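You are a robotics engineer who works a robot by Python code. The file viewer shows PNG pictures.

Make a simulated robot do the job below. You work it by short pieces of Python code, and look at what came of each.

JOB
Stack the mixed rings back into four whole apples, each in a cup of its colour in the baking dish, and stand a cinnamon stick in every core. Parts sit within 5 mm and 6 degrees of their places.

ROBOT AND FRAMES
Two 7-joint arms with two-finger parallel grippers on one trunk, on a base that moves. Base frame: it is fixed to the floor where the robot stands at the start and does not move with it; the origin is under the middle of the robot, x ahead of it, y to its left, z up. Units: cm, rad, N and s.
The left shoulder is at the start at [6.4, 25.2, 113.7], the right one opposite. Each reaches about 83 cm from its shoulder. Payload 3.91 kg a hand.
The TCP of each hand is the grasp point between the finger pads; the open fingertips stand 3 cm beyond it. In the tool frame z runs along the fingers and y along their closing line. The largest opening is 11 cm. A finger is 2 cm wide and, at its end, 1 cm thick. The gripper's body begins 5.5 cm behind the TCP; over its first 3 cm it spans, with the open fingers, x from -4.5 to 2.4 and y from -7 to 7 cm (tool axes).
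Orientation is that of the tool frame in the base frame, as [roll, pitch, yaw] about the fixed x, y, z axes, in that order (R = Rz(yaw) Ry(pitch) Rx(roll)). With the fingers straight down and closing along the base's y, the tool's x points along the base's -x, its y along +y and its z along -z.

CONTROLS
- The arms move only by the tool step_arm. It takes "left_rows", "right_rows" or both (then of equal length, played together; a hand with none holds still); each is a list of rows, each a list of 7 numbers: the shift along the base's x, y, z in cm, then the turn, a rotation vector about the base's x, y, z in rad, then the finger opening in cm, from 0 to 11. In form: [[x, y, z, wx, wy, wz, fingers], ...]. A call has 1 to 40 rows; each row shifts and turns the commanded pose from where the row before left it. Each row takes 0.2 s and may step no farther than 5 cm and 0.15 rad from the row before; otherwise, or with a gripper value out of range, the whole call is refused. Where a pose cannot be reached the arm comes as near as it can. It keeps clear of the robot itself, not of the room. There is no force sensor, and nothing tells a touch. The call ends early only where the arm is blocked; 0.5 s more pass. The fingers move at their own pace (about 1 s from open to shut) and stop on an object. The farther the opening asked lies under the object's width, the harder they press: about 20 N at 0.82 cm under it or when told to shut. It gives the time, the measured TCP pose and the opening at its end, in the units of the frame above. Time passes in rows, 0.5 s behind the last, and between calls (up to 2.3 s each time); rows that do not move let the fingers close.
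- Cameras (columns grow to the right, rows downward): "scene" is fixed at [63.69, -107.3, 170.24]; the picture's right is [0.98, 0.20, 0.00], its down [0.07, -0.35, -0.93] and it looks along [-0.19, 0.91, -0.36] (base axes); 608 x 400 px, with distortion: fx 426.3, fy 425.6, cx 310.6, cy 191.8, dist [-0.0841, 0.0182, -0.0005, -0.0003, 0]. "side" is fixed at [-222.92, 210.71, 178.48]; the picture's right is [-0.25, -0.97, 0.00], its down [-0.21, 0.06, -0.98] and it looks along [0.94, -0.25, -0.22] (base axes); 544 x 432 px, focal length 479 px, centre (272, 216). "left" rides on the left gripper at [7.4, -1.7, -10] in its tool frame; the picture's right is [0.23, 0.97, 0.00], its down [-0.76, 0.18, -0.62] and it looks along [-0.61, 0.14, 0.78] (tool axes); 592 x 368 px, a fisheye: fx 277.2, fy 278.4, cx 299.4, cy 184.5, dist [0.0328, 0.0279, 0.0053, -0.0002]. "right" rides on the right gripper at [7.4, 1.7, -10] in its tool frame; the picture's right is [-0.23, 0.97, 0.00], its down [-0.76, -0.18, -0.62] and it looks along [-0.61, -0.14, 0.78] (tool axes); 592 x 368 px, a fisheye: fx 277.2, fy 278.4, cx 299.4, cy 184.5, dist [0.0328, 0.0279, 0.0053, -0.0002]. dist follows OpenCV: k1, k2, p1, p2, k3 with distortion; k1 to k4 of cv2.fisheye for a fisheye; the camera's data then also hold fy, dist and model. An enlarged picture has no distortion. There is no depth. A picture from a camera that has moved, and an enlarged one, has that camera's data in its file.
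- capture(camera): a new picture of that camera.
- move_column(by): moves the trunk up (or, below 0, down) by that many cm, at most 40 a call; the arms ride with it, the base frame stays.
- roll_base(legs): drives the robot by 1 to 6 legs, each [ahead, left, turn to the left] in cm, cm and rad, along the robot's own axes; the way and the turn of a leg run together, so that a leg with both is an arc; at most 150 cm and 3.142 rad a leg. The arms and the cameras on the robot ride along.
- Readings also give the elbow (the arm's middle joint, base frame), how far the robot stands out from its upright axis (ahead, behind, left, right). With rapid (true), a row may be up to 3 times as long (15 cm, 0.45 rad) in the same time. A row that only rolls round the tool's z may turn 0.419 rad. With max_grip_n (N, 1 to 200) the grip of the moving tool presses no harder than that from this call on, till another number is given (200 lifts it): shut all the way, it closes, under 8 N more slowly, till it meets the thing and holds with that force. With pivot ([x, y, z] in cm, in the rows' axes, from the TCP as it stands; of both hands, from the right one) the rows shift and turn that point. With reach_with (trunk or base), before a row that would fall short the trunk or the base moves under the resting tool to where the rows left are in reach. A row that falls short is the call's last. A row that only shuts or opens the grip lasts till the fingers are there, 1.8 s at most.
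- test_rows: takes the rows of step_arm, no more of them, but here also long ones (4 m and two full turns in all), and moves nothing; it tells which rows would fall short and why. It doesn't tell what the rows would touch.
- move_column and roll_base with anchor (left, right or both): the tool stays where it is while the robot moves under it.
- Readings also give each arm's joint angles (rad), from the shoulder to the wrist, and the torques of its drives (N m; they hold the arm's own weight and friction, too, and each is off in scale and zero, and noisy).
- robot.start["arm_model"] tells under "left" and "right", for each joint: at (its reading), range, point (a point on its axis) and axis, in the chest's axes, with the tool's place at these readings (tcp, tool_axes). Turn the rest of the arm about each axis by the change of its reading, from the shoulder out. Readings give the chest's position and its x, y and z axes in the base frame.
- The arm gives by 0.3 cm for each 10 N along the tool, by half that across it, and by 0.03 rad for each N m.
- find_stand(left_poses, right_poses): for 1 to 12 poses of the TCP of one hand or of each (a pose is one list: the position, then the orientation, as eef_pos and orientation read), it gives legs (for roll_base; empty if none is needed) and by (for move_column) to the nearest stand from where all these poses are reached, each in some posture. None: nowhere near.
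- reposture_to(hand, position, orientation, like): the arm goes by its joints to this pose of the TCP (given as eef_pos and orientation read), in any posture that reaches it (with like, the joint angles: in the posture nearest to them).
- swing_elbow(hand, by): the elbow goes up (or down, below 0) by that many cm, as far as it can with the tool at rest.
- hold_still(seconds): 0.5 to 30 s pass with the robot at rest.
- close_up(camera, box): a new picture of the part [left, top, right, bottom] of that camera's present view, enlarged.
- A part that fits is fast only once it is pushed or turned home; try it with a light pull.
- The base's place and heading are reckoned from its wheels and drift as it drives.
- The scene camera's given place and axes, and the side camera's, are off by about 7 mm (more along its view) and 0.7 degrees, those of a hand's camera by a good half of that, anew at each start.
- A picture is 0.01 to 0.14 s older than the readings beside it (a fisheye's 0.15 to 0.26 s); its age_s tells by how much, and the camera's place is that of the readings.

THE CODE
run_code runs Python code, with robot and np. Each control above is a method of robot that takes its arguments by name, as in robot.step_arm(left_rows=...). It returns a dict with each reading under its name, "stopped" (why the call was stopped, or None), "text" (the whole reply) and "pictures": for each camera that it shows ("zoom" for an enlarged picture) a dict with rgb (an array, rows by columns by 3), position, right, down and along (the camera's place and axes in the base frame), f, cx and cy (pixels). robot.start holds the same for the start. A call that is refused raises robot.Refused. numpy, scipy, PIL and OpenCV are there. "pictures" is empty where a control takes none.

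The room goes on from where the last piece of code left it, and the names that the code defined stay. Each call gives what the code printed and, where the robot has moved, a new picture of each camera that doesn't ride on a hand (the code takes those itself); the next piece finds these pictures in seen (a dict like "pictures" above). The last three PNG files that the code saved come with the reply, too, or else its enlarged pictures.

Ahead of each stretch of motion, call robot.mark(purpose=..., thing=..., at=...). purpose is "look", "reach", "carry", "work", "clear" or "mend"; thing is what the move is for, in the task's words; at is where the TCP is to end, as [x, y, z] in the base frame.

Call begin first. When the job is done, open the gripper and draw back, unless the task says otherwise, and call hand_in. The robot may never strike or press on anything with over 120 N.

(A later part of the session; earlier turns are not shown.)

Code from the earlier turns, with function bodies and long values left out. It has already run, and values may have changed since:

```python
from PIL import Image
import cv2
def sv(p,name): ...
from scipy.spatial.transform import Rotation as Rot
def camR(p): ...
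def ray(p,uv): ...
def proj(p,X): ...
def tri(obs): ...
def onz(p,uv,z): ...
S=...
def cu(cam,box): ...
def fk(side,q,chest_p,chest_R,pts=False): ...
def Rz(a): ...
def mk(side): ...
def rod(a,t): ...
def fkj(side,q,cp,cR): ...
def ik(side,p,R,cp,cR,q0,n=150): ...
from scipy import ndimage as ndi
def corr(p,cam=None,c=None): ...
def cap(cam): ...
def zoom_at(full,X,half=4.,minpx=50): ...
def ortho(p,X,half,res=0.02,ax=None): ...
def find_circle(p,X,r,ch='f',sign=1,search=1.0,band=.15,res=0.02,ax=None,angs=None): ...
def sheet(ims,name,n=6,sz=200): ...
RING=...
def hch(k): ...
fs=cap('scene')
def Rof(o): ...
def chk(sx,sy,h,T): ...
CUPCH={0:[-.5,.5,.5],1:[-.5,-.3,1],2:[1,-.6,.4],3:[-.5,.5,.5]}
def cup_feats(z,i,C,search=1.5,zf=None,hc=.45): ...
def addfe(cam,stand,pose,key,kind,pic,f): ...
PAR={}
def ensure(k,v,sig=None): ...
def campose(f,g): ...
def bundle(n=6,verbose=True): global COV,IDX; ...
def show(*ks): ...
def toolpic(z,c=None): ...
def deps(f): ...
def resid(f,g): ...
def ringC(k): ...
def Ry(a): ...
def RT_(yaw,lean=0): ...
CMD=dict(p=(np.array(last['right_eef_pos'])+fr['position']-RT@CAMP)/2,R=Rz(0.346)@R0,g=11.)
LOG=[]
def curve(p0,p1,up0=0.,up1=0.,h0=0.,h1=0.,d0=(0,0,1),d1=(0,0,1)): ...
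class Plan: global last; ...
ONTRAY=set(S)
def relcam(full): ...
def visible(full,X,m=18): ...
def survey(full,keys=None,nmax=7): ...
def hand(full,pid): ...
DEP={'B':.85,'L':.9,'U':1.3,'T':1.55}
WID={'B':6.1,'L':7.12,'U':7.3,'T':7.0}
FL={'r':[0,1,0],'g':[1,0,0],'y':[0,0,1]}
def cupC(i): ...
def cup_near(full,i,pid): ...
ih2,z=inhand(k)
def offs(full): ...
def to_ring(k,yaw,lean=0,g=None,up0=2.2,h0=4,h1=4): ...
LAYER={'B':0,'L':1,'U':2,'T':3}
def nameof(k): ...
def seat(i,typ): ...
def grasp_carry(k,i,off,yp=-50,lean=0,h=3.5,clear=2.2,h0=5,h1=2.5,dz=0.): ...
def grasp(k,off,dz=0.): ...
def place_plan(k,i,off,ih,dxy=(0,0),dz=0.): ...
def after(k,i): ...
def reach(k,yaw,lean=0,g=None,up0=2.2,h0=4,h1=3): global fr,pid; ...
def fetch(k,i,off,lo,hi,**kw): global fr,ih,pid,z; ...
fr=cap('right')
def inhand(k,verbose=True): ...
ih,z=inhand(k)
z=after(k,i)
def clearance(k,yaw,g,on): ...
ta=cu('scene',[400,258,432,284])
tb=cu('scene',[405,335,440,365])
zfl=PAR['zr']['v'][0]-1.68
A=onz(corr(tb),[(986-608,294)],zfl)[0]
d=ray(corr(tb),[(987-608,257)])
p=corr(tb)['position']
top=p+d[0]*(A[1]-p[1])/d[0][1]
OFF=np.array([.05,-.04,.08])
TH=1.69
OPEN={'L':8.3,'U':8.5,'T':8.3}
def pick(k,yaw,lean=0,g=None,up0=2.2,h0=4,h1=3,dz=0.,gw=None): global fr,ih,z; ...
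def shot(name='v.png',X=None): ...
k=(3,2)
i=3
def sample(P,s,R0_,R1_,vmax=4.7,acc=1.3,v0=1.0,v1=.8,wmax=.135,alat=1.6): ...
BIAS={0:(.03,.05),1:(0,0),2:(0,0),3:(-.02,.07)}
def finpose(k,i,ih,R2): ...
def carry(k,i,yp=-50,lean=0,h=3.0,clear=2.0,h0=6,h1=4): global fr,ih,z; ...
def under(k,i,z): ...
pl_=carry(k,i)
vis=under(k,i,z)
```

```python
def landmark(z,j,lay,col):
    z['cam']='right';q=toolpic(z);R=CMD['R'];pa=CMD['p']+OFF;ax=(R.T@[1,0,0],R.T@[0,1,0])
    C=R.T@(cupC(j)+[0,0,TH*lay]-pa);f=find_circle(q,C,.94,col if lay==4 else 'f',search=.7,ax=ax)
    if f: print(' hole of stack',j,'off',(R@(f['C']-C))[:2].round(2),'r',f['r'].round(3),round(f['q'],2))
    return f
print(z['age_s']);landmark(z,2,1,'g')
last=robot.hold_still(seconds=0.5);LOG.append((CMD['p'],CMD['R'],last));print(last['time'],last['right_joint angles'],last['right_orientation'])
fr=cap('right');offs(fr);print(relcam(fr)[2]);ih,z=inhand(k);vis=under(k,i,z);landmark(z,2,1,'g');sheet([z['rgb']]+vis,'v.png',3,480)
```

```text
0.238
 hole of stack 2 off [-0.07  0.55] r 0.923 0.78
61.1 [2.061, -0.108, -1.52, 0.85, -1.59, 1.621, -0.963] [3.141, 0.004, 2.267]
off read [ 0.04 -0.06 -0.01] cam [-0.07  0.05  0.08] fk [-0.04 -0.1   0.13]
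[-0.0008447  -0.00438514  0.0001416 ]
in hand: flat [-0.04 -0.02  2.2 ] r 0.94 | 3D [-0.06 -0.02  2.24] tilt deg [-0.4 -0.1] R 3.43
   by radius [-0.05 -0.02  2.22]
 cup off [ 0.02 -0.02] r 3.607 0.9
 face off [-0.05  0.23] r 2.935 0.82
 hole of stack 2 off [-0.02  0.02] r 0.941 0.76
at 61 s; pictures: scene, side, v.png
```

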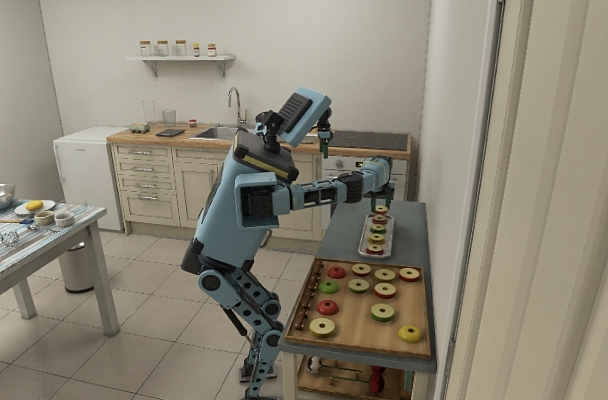

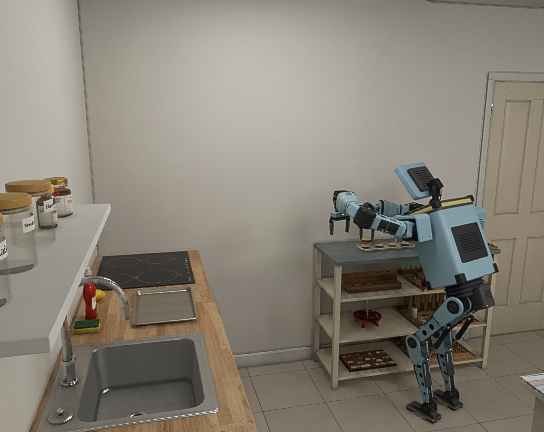

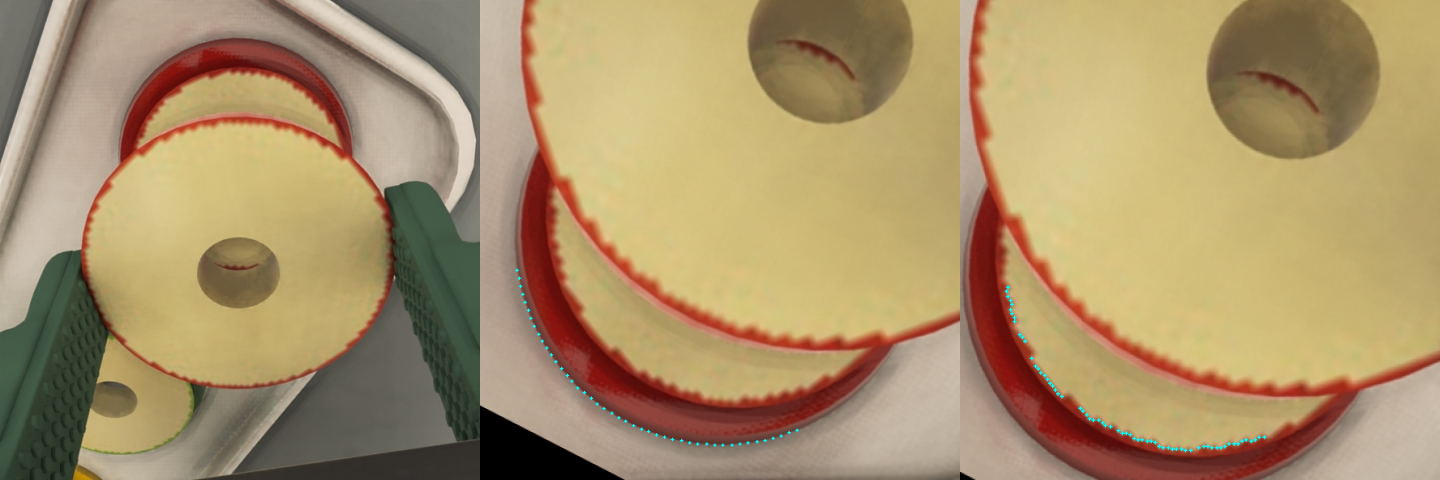

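```python
BIAS[3]=(-.02,.1)
def setdown(k,i,dz=-.02,gw=None):
    global z,ih2
    fin=finpose(k,i,ih,CMD['R'])
    Plan().go(fin-OFF+[0,0,dz],up1=1.,h1=.5,vk=dict(v1=.25,acc=1.1)).wait(2).grip(gw or WID[RING[k][1]]+1.2).run()
    return check(k,i)
RES={}
def check(k,i):
    global z,ih2,fr
    fr=cap('right');o=offs(fr);ih2,z=inhand(k)
    X=CMD['p']+OFF+CMD['R']@ih2['C3'];e=X-seat(i,RING[k][1]);RES[k]=e
    print('>>> ring from its seat',e.round(2),'moved in tool',(ih2['C']-ih['C']).round(2))
    return e
setdown(k,i);shot('v1.png')
k=(1,1);i=2
pick(k,-30,h1=5);shot()
```

```text
7 rows; t 62.8 cmd [59.55 70.71 93.91] off [-0.05 -0.01  0.07] [-0.0027 -0.003  -0.0019] gap 8.29 elbow [48.46, 42.33, 112.94] q [2.016, -0.112, -1.543, 0.846, -1.613, 1.578, -0.965] chest z 114.53
off read [-0.05 -0.01  0.07] cam [-0.03 -0.05  0.17] fk [-0.06  0.01  0.23]
in hand: flat [-0.01 -0.01  2.2 ] r 0.932 | 3D [-0.05 -0.02  2.27] tilt deg [ 0.8 -0.3] R 3.43
   by radius [-0.09 -0.02  2.33]
>>> ring from its seat [ 0.    0.07 -0.13] moved in tool [0.03 0.01 0.  ]
22 rows; t 68.1 cmd [55.38 14.41 92.42] off [-0.01 -0.14  0.1 ] [0.001  0.0006 0.003 ] gap 6.81 elbow [32.58, -6.17, 113.56] q [1.852, 1.618, -1.457, 2.105, -1.6, 1.501, -1.785] chest z 114.51
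off read [-0.01 -0.14  0.1 ] cam [-0.   -0.01  0.01] fk [ 0.02 -0.1   0.18]
in hand: flat [-0.04 -0.01  2.2 ] r 0.937 | 3D [-0.08 -0.02  2.27] tilt deg [-0.3  0.1] R 3.44
   by radius [-0.08 -0.02  2.26]
at 68 s; pictures: scene, side, v1.png, v.png
```

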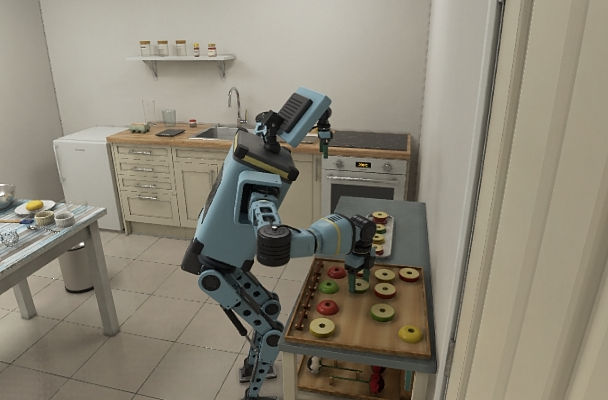

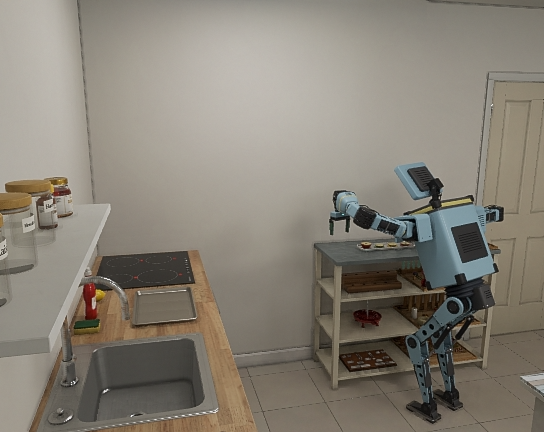

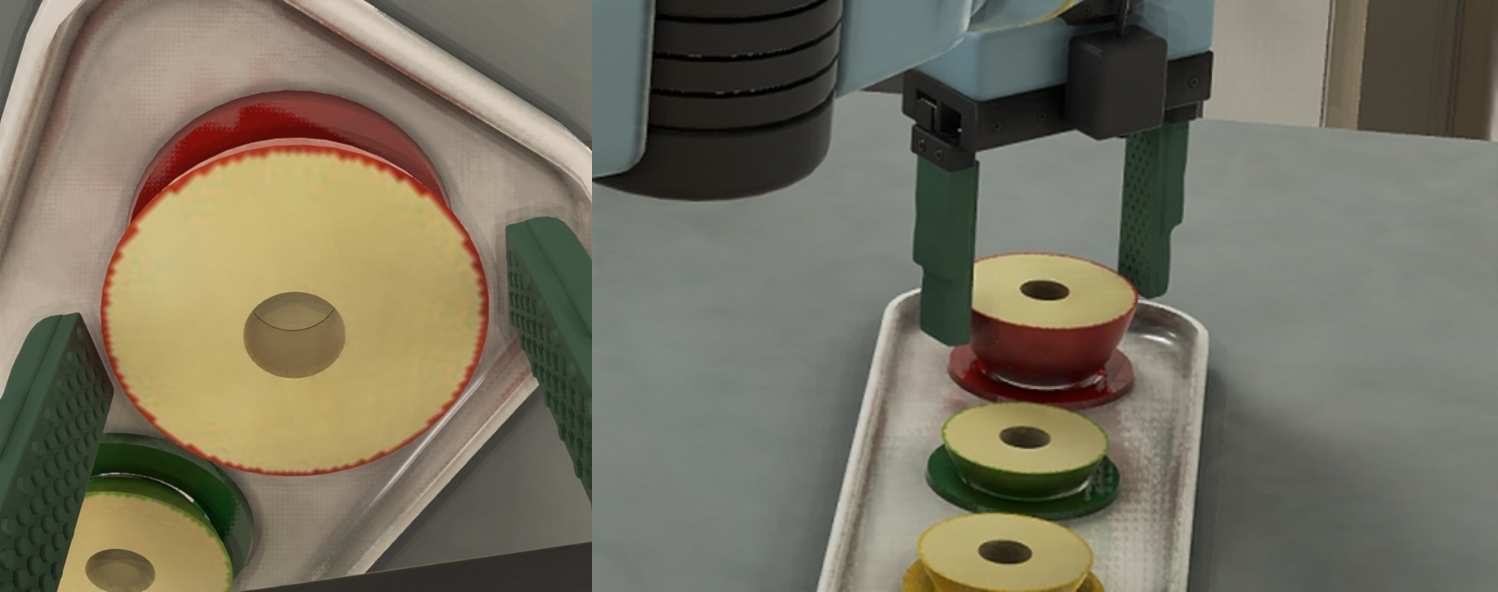

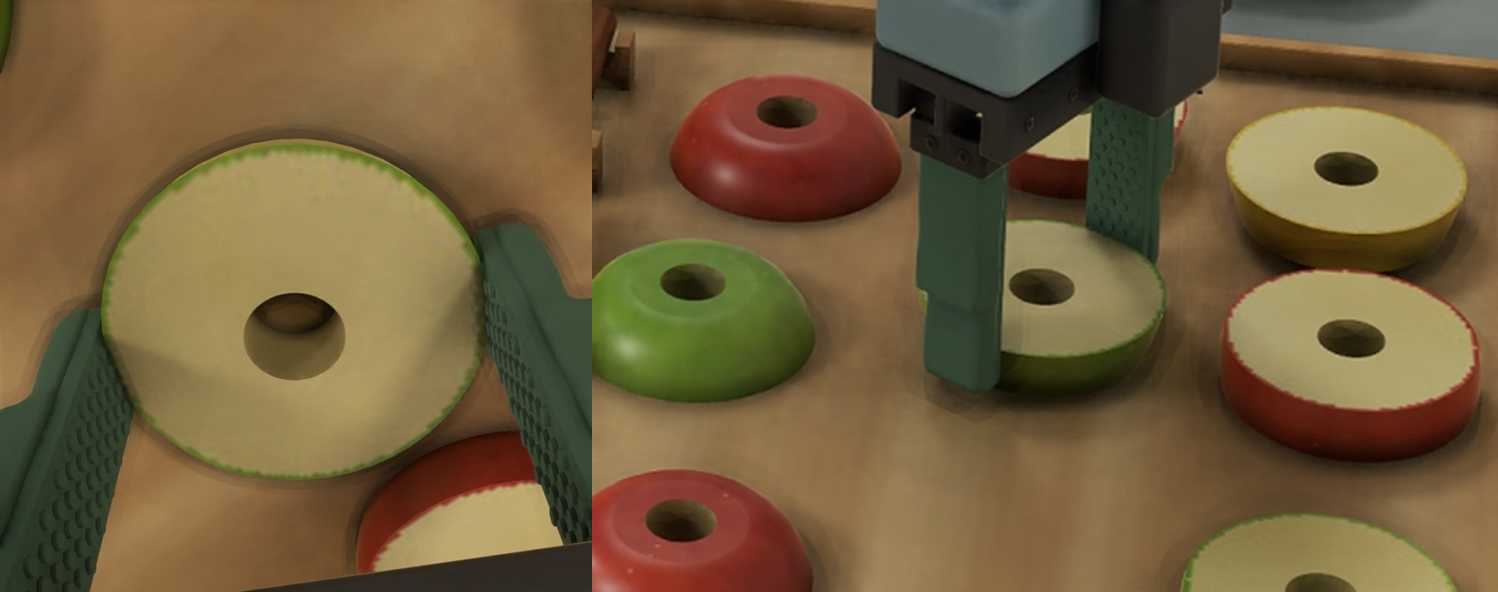

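```python
def put(k,i,yp=-50,lean=0,clear=2.0,h0=6,h1=4.5,dz=-.07,gw=None):
    assert ih is not None and np.abs(ih['C3'][:2]).max()<.5 and abs(ih['tilt'][0])<.05
    assert WID[RING[k][1]]-.55<last['right_finger_gap']<WID[RING[k][1]]+.1
    R2=RT_(yp,lean);fin=finpose(k,i,ih,R2)
    pl_=Plan().go(fin-OFF+[0,0,dz],R2,up0=clear,h0=h0,h1=h1,up1=2.4,vk=dict(v1=.2,acc=1.2)).wait(2).grip(gw or WID[RING[k][1]]+1.2)
    robot.mark(purpose='carry',thing=nameof(k),at=[float(v) for v in fin])
    pl_.run();e=check(k,i)
    assert np.linalg.norm(e[:2])<.3
    return pl_
pl_=put(k,i);print(np.array(pl_.pts)[-11:].round(2).tolist());shot('v1.png')
k=(0,2);i=1
pick(k,-33,h1=5);shot()
```

```text
20 rows; t 72.4 cmd [59.38 61.04 93.9 ] off [ 0.07  0.12 -0.  ] [-0.0008 -0.0053 -0.0009] gap 8.32 elbow [52.49, 31.11, 112.03] q [1.997, 0.241, -1.524, 1.346, -1.623, 1.599, -0.819] chest z 114.47
off read [ 0.07  0.12 -0.  ] cam [ 0.    0.01 -0.02] fk [0.03 0.01 0.22]
in hand: flat [-0.06 -0.04  2.2 ] r 0.94 | 3D [-0.07 -0.04  2.21] tilt deg [ 0.2 -0.2] R 3.43
   by radius [-0.08 -0.04  2.23]
>>> ring from its seat [-0.01 -0.01 -0.04] moved in tool [-0.02 -0.02  0.  ]
[[58.24, 47.71, 99.21], [58.63, 52.35, 98.9], [58.98, 56.35, 98.38], [59.23, 59.25, 97.69], [59.37, 60.88, 96.74], [59.38, 61.04, 95.29], [59.38, 61.04, 94.3], [59.38, 61.04, 93.9], [59.38, 61.04, 93.9], [59.38, 61.04, 93.9], [59.38, 61.04, 93.9]]
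18 rows; t 76.7 cmd [63.7  22.58 92.42] off [0.01 0.09 0.21] [ 0.0002 -0.0025 -0.0006] gap 6.85 elbow [42.58, -0.02, 112.53] q [1.981, 1.26, -1.548, 1.833, -1.6, 1.538, -1.648] chest z 114.15
off read [0.01 0.09 0.21] cam [0.02 0.05 0.11] fk [0.01 0.03 0.68]
in hand: flat [-0.08 -0.01  2.2 ] r 0.937 | 3D [-0.16 -0.03  2.32] tilt deg [-1.3  1.2] R 3.47
   by radius [-0.12 -0.02  2.27]
at 77 s; pictures: scene, side, v1.png, v.png
```

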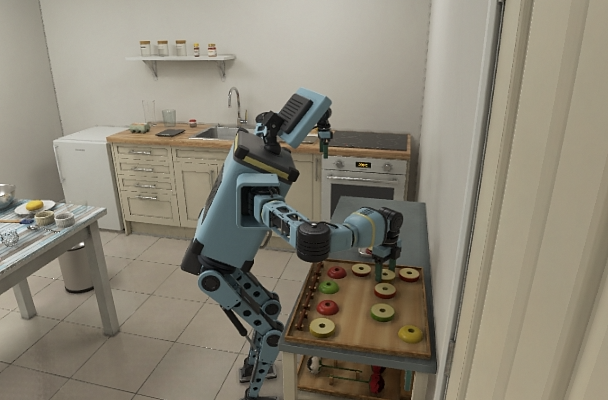

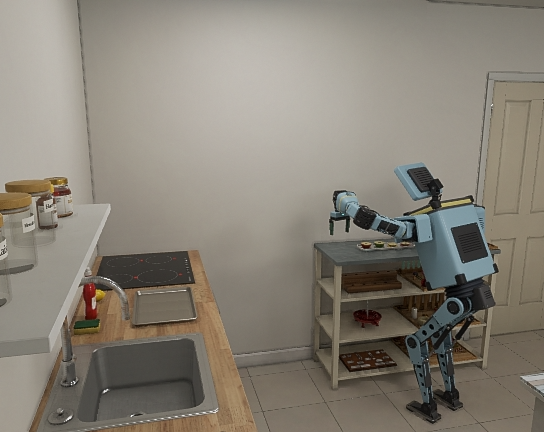

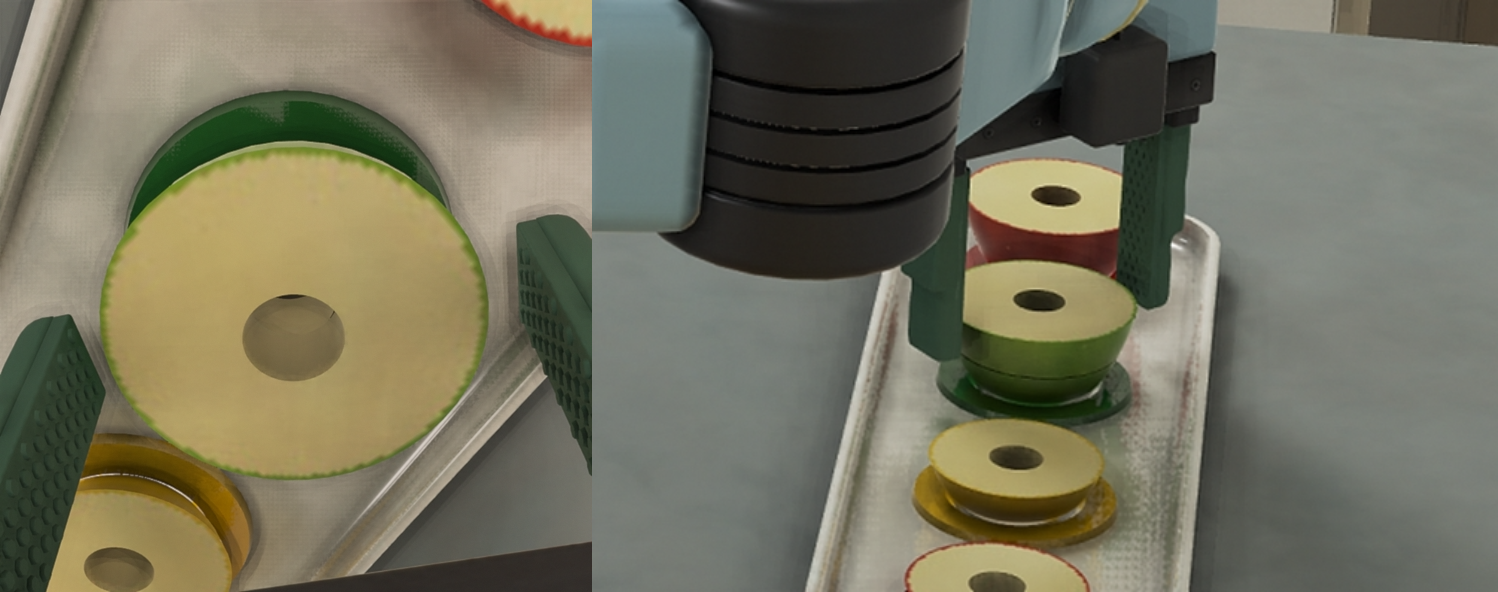

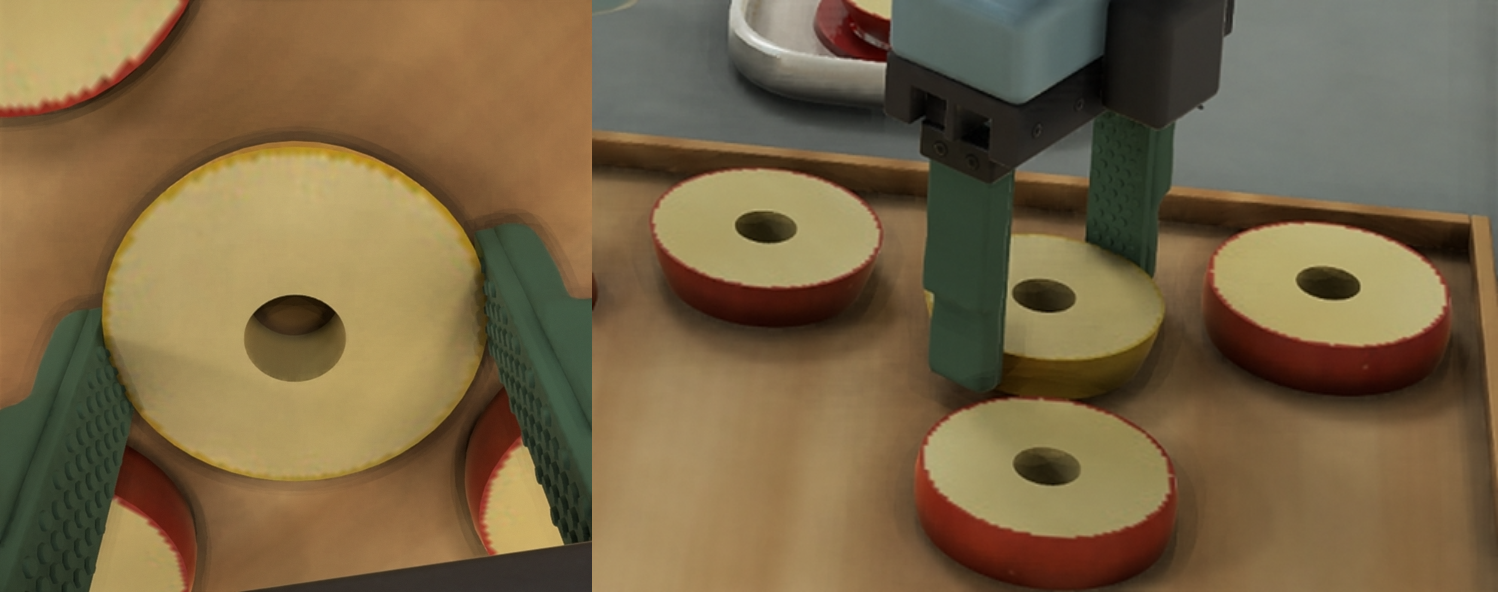

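```python
put(k,i,clear=2.3);shot('v1.png')
k=(0,1);i=0
pick(k,-25,h1=4);shot('v2.png')
put(k,i,clear=2.3,h0=5,h1=3.5);shot()
```

```text
17 rows; t 80.4 cmd [59.19 51.49 93.91] off [ 0.11  0.16 -0.08] [-0.0017  0.002  -0.0019] gap 8.35 elbow [53.47, 21.46, 112.29] q [1.99, 0.532, -1.527, 1.655, -1.609, 1.593, -0.801] chest z 114.45
off read [ 0.11  0.16 -0.08] cam [ 0.13  0.12 -0.05] fk [ 0.02  0.05 -0.  ]
in hand: flat [-0.07 -0.02  2.2 ] r 0.941 | 3D [-0.05 -0.01  2.16] tilt deg [0.4 0.5] R 3.46
   by radius [-0.08 -0.02  2.21]
>>> ring from its seat [-0.02  0.03 -0.01] moved in tool [ 0.01 -0.    0.  ]
16 rows; t 84.0 cmd [55.28 24.9  92.42] off [-0.04 -0.07  0.09] [ 0.0047 -0.0033  0.0037] gap 6.88 elbow [40.27, -2.11, 112.54] q [1.888, 1.354, -1.475, 2.164, -1.628, 1.541, -1.553] chest z 114.44
off read [-0.04 -0.07  0.09] cam [-0.04 -0.02  0.14] fk [ 0.02 -0.03  0.11]
in hand: flat [ 0.01 -0.07  2.2 ] r 0.933 | 3D [-0.06 -0.08  2.32] tilt deg [-0.3 -0.3] R 3.43
   by radius [-0.06 -0.08  2.31]
14 rows; t 87.1 cmd [59.14 41.93 93.95] off [0.08 0.03 0.13] [0.0004 0.0011 0.0041] gap 8.34 elbow [50.88, 12.56, 112.14] q [1.976, 0.813, -1.506, 1.866, -1.607, 1.6, -0.874] chest z 114.5
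off read [0.08 0.03 0.13] cam [ 0.07 -0.01  0.08] fk [0.04 0.   0.19]
in hand: flat [ 0.04 -0.02  2.2 ] r 0.935 | 3D [-0.02 -0.03  2.31] tilt deg [-0.3 -0.1] R 3.43
   by radius [-0.01 -0.03  2.29]
>>> ring from its seat [ 0.04  0.12 -0.05] moved in tool [0.03 0.05 0.  ]
at 87 s; pictures: scene, side, v1.png, v2.png, v.png
```

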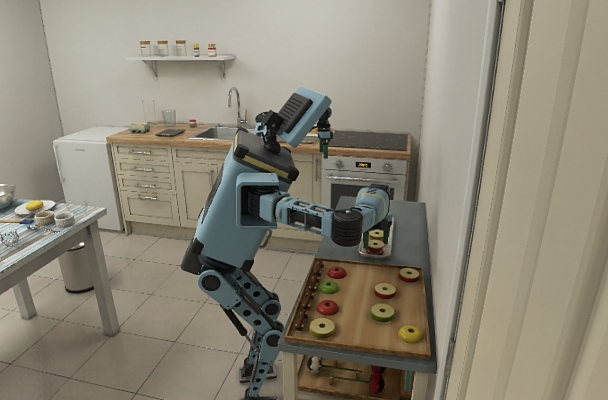

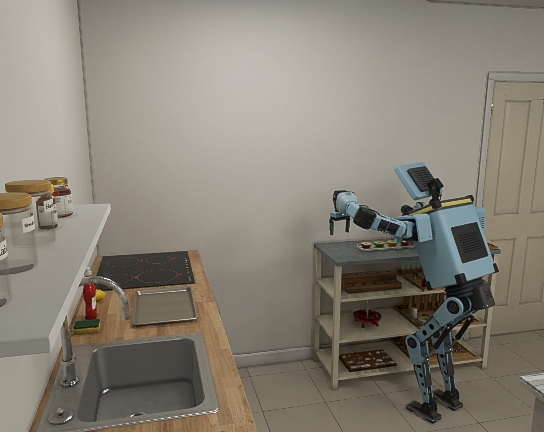

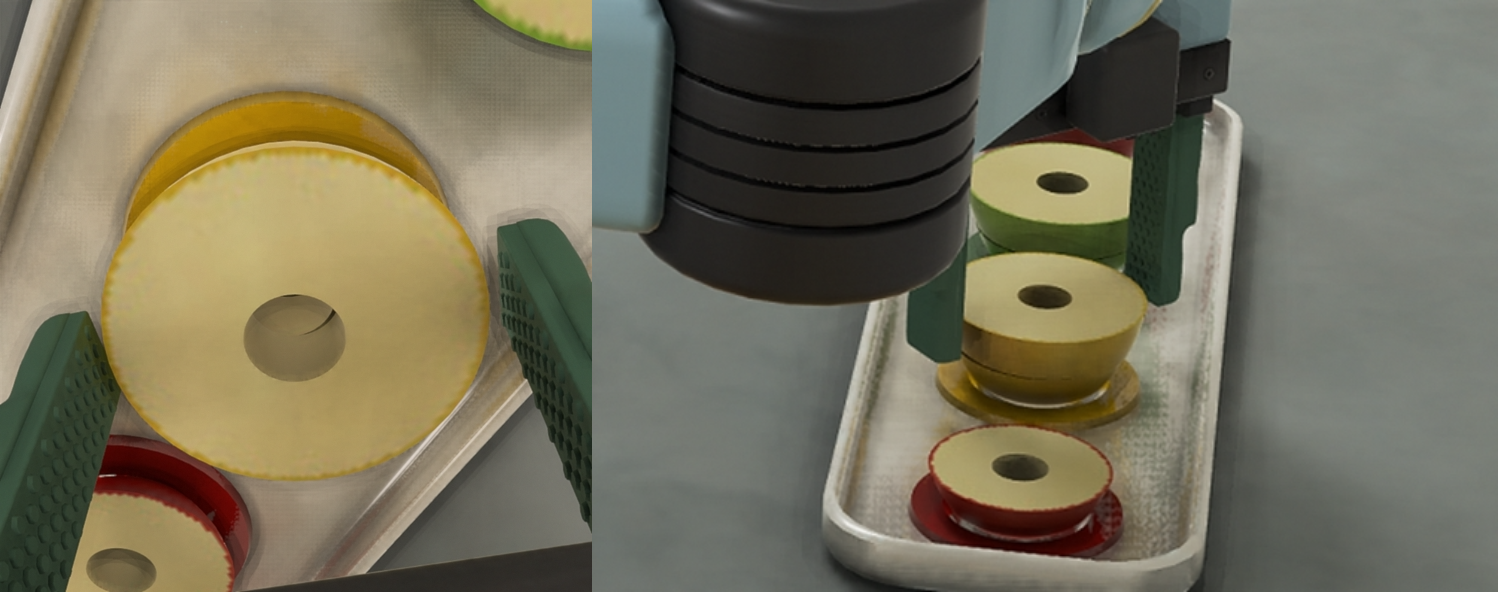

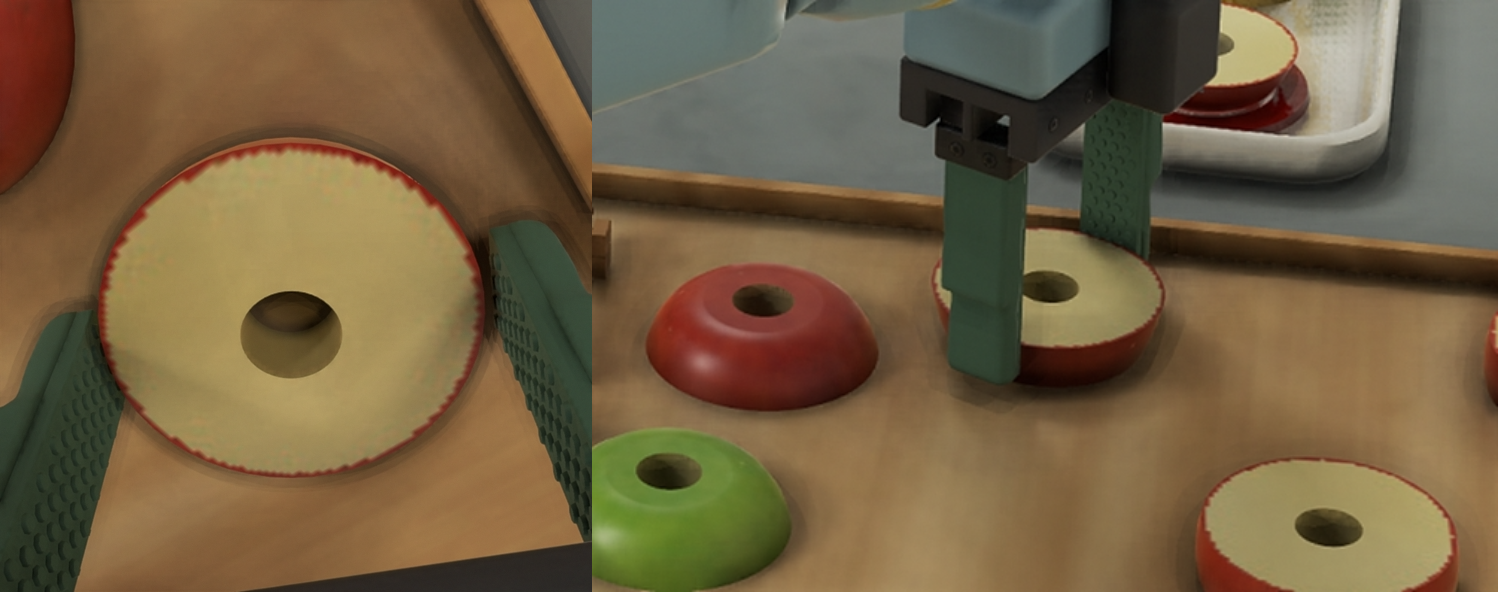

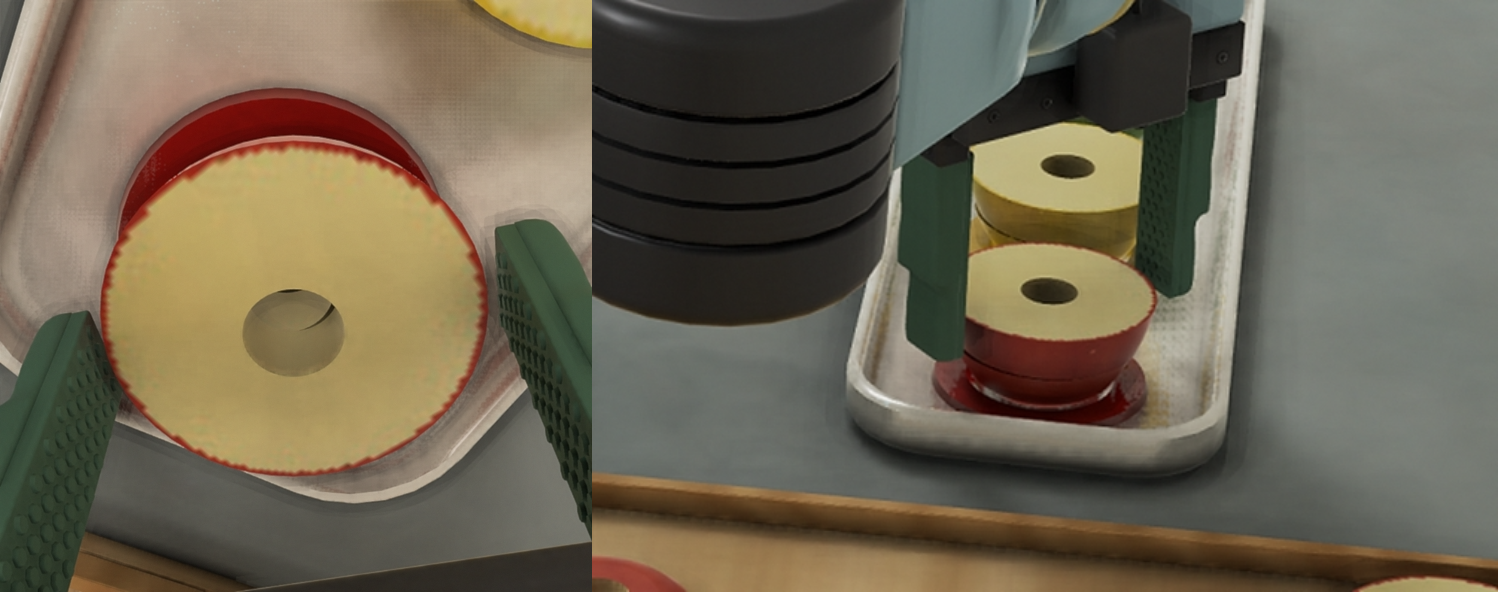

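```python
LEV={0:2,1:2,2:2,3:2};WID['U']=7.35
BIAS={0:(.02,.05),1:(0,0),2:(0,0),3:(0,.07)}
def obstacles(skip_stack=None,skip_ring=None):
    o=[(cupC(j)[:2],cupC(j)[2]+TH*LEV[j]) for j in LEV if j!=skip_stack]
    return o+[(ringC(j)[:2],90.3) for j in ONTRAY if j!=skip_ring]
def gapcheck(pl_,low,rad,skip=3):
    """least height of the lowest point (low under the TCP) over things within rad of the path, away from its two ends"""
    P=np.array([CMD['p']]+pl_.pts);Q=np.vstack([np.linspace(a,b,6) for a,b in zip(P[:-1],P[1:])]);m=99
    for q in Q:
        if min(np.linalg.norm((q-P[0])[:2]),np.linalg.norm((q-P[-1])[:2]))<.5: continue
        for c,zt in obstacles():
            if np.linalg.norm(q[:2]-c)<rad+3.7: m=min(m,q[2]-low-zt)
    return round(m,2)
def pick(k,yaw,lean=0,g=None,up0=2.8,h0=4,h1=4,dz=0.,gw=None,close=True):
    global fr,ih,z
    typ=RING[k][1];R=RT_(yaw,lean)
    tg=ringC(k)-R[:,2]*(3-DEP[typ])+[0,0,dz]
    pl_=Plan().go(tg-OFF,R,g or OPEN[typ],up0=up0,h0=h0,h1=h1,up1=DEP[typ]+2.0,vk=dict(v1=.3,acc=1.2)).wait(1).grip(gw or WID[typ]-1.0)
    m=gapcheck(pl_,3,5.3);print('path gap',m);assert m>1.0
    robot.mark(purpose='reach',thing=nameof(k),at=[float(v) for v in tg])
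    pl_.run();ONTRAY.discard(k)
    fr=cap('right');offs(fr);ih,z=inhand(k)
    if ih: ih['C3'][1]=-.02
    return pl_
def put(k,i,yp=-50,lean=0,clear=2.3,h0=6,h1=4.5,dz=-.07,gw=None):
    assert ih is not None and np.abs(ih['C3'][:2]).max()<.5 and abs(ih['tilt'][0])<.05
    assert WID[RING[k][1]]-.55<last['right_finger_gap']<WID[RING[k][1]]+.1
    R2=RT_(yp,lean);fin=finpose(k,i,ih,R2)
    pl_=Plan().go(fin-OFF+[0,0,dz],R2,up0=clear,h0=h0,h1=h1,up1=2.4,vk=dict(v1=.2,acc=1.2)).wait(2).grip(gw or WID[RING[k][1]]+1.2)
    m=gapcheck(pl_,ih['C3'][2]+TH,5.0);print('path gap',m);assert m>1.0
    robot.mark(purpose='carry',thing=nameof(k),at=[float(v) for v in fin])
    pl_.run();LEV[i]+=1;e=check(k,i)
    assert np.linalg.norm(e[:2])<.3
    return pl_
k=(1,2);i=3
pick(k,-45);shot()
```

```text
path gap 2.56
16 rows; t 91.0 cmd [64.18 13.6  91.97] off [0.07 0.04 0.03] [-0.001  -0.0032  0.0028] gap 7.05 elbow [38.07, -3.58, 112.26] q [1.864, 1.419, -1.449, 1.752, -1.609, 1.522, -1.681] chest z 114.51
off read [0.07 0.04 0.03] cam [-0.12 -0.   -0.02] fk [ 0.02 -0.04  0.18]
in hand: flat [-0.07 -0.01  1.75] r 0.936 | 3D [-0.13 -0.03  1.84] tilt deg [-0.4 -0.1] R 3.42
   by radius [-0.12 -0.02  1.82]
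at 91 s; pictures: scene, side, v.png
```

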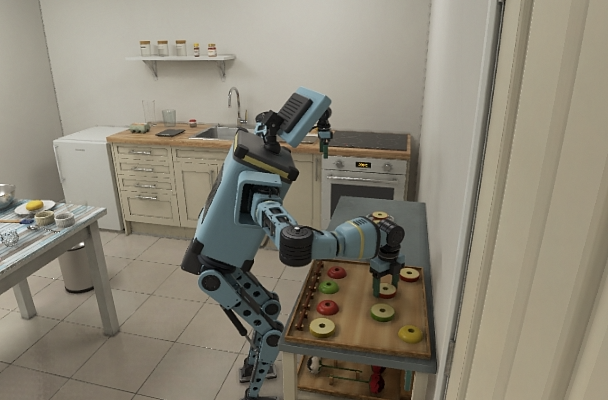

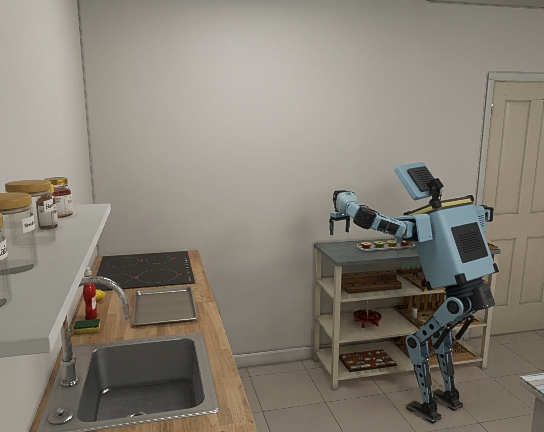

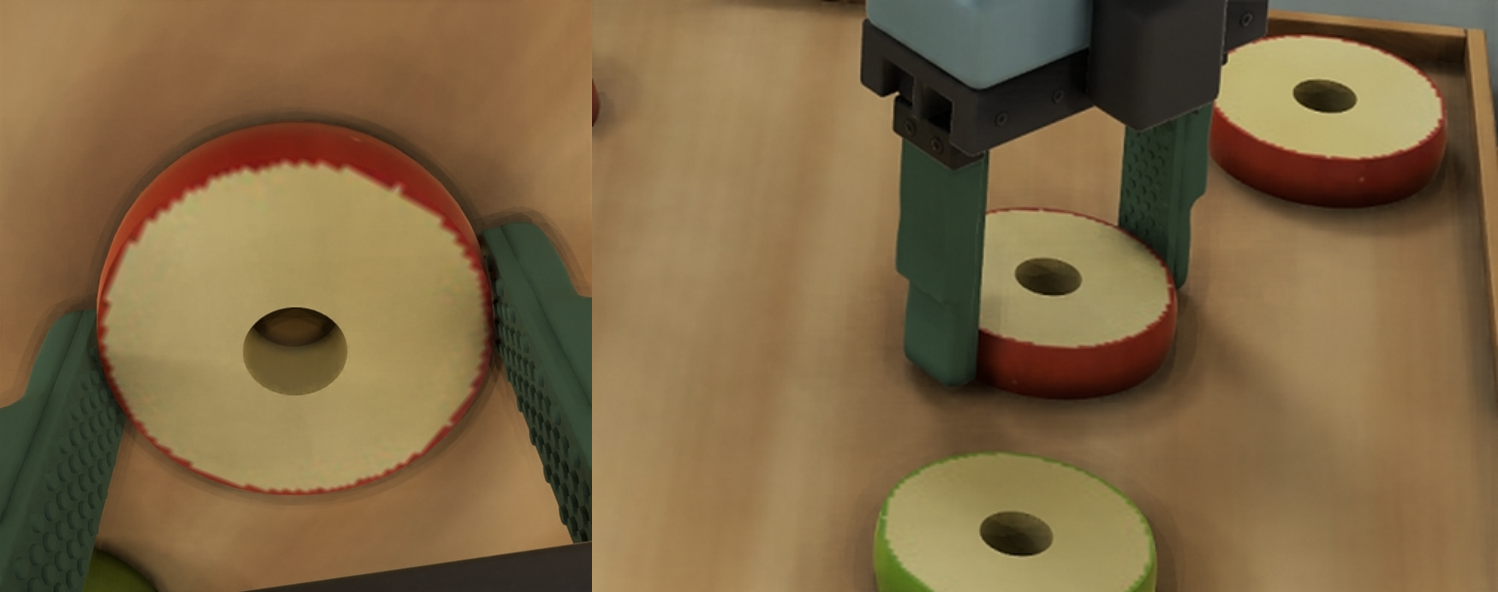

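```python
put(k,i);shot('v1.png')
k=(2,2);i=2
pick(k,-45);shot()
```

```text
path gap 2.89
23 rows; t 95.9 cmd [59.52 70.73 95.15] off [ 0.04  0.09 -0.  ] [0.0005 0.0025 0.0011] gap 8.57 elbow [48.64, 42.02, 113.46] q [2.044, -0.113, -1.538, 0.838, -1.59, 1.597, -0.972] chest z 114.33
off read [ 0.04  0.09 -0.  ] cam [0.08 0.04 0.11] fk [ 0.08 -0.03  0.58]
in hand: flat [-0.05 -0.03  1.75] r 0.933 | 3D [-0.11 -0.04  1.83] tilt deg [0.2 0.1] R 3.42
   by radius [-0.12 -0.05  1.86]
>>> ring from its seat [-0.02  0.05 -0.11] moved in tool [ 0.02 -0.02  0.  ]
path gap 1.98
25 rows; t 101.3 cmd [63.87  1.6  91.97] off [ 0.11 -0.   -0.02] [-0.0003 -0.0011 -0.0022] gap 7.08 elbow [34.25, -5.68, 113.36] q [1.799, 1.569, -1.414, 1.56, -1.569, 1.489, -2.018] chest z 114.61
off read [ 0.11 -0.   -0.02] cam [ 0.16 -0.01  0.1 ] fk [ 0.03 -0.07 -0.1 ]
in hand: flat [-0.01 -0.1   1.75] r 0.936 | 3D [-0.06 -0.11  1.84] tilt deg [-0.4  0.1] R 3.43
   by radius [-0.06 -0.11  1.83]
at 101 s; pictures: scene, side, v1.png, v.png
```

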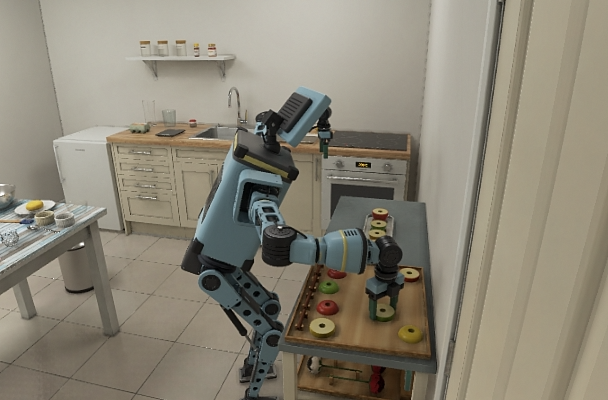

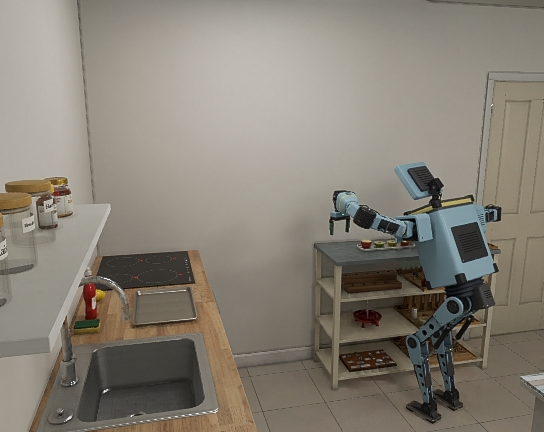

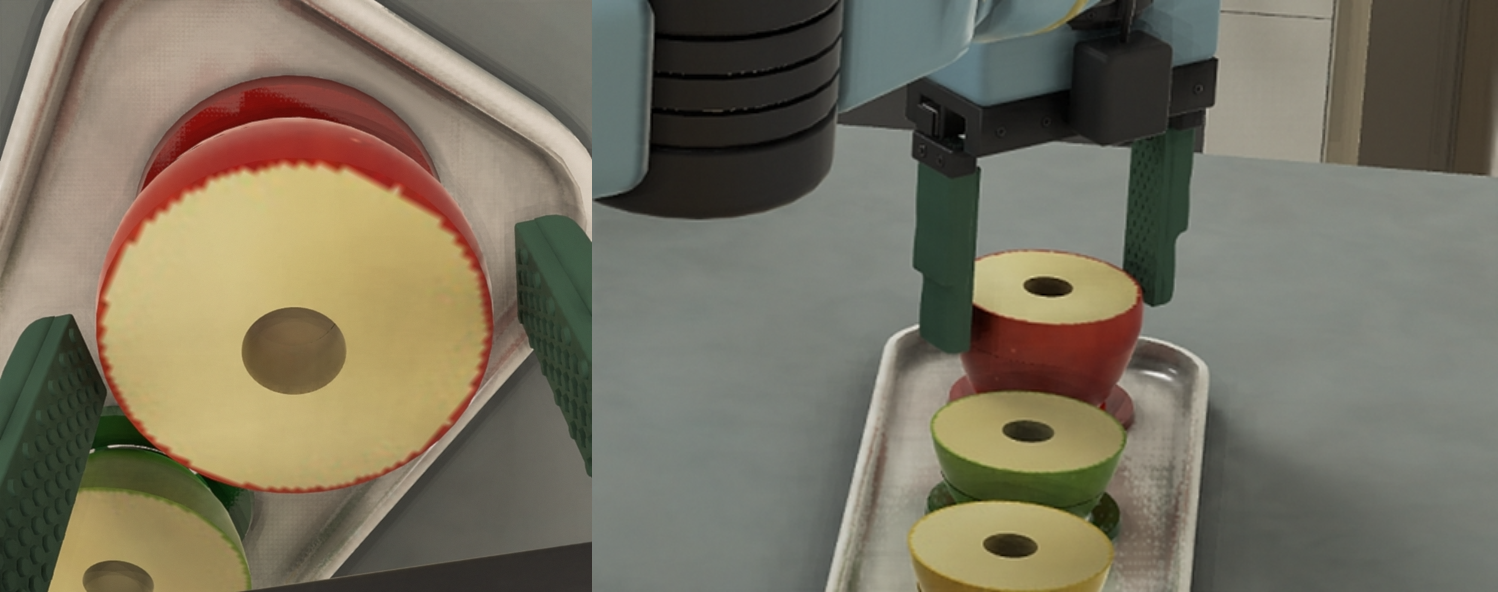

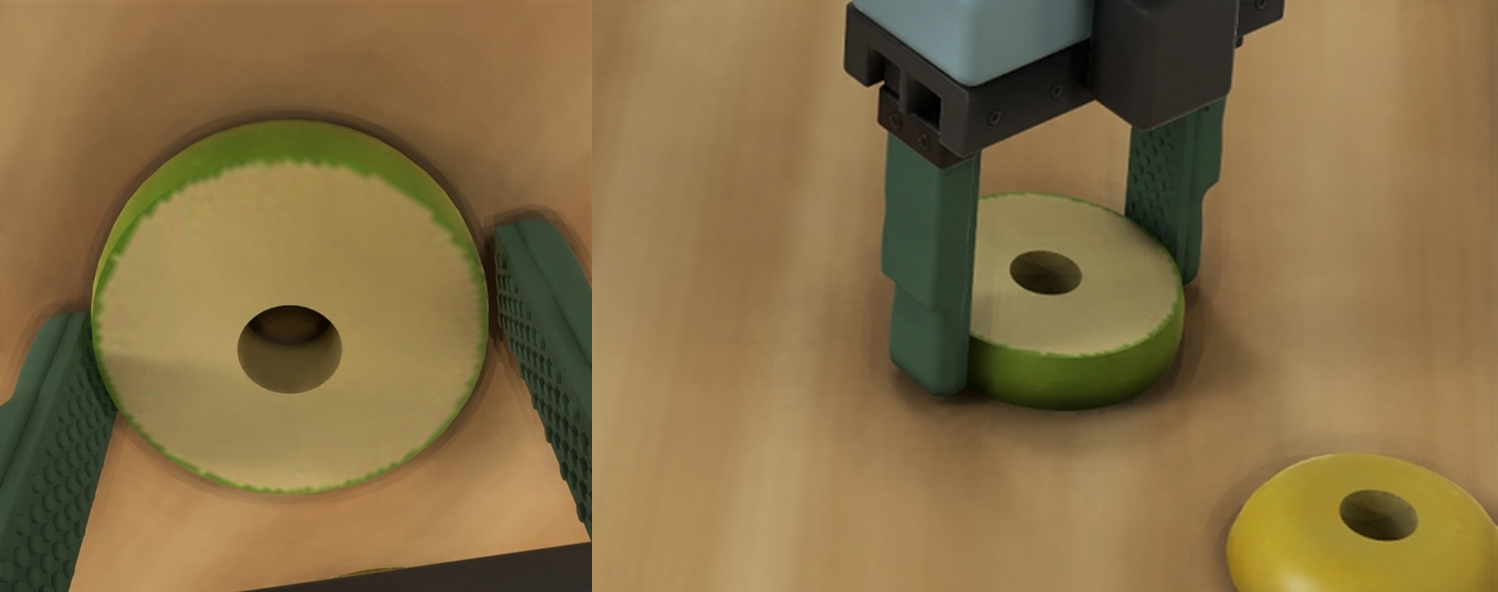

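```python
put(k,i);shot('v1.png')
k=(3,0);i=1
pick(k,-40);shot('v2.png')
put(k,i);shot()
```

```text
path gap 2.96
23 rows; t 106.2 cmd [59.39 61.02 95.16] off [0.07 0.08 0.25] [0.0011 0.0017 0.0041] gap 8.56 elbow [52.64, 31.31, 111.19] q [1.953, 0.236, -1.417, 1.344, -1.681, 1.679, -0.829] chest z 114.44
off read [0.07 0.08 0.25] cam [0.09 0.02 0.1 ] fk [0.03 0.03 0.22]
in hand: flat [ 0.07 -0.    1.75] r 0.933 | 3D [-0.01 -0.02  1.88] tilt deg [-0.4  0.1] R 3.42
   by radius [-0.   -0.02  1.87]
>>> ring from its seat [-0.03  0.04 -0.11] moved in tool [0.08 0.1  0.  ]
path gap 1.85
25 rows; t 112.0 cmd [47.19 -9.02 91.97] off [ 0.04 -0.   -0.03] [-0.0001 -0.0026 -0.0005] gap 7.08 elbow [16.99, -8.66, 116.32] q [1.861, 2.105, -1.576, 1.85, -1.531, 1.393, -2.356] chest z 114.75
off read [ 0.04 -0.   -0.03] cam [ 0.02 -0.08  0.01] fk [ 0.06 -0.1  -0.05]
in hand: flat [ 0.06 -0.01  1.75] r 0.934 | 3D [-0.01 -0.02  1.87] tilt deg [-0.5  0.3] R 3.43
   by radius [-0.   -0.02  1.85]
path gap 2.27
24 rows; t 117.1 cmd [59.27 51.39 95.18] off [ 0.05 -0.07  0.03] [-0.0024  0.0013 -0.0029] gap 8.56 elbow [53.12, 21.58, 110.48] q [1.899, 0.522, -1.374, 1.653, -1.679, 1.71, -0.81] chest z 114.78
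off read [ 0.05 -0.07  0.03] cam [ 0.02 -0.07  0.02] fk [ 0.03 -0.01 -0.33]
in hand: flat [ 0.14 -0.    1.75] r 0.931 | 3D [ 0.03 -0.02  1.91] tilt deg [-0.6 -0.2] R 3.45
   by radius [ 0.05 -0.02  1.88]
>>> ring from its seat [-0.04  0.04 -0.1 ] moved in tool [0.07 0.01 0.  ]
at 117 s; pictures: scene, side, v1.png, v2.png, v.png
```

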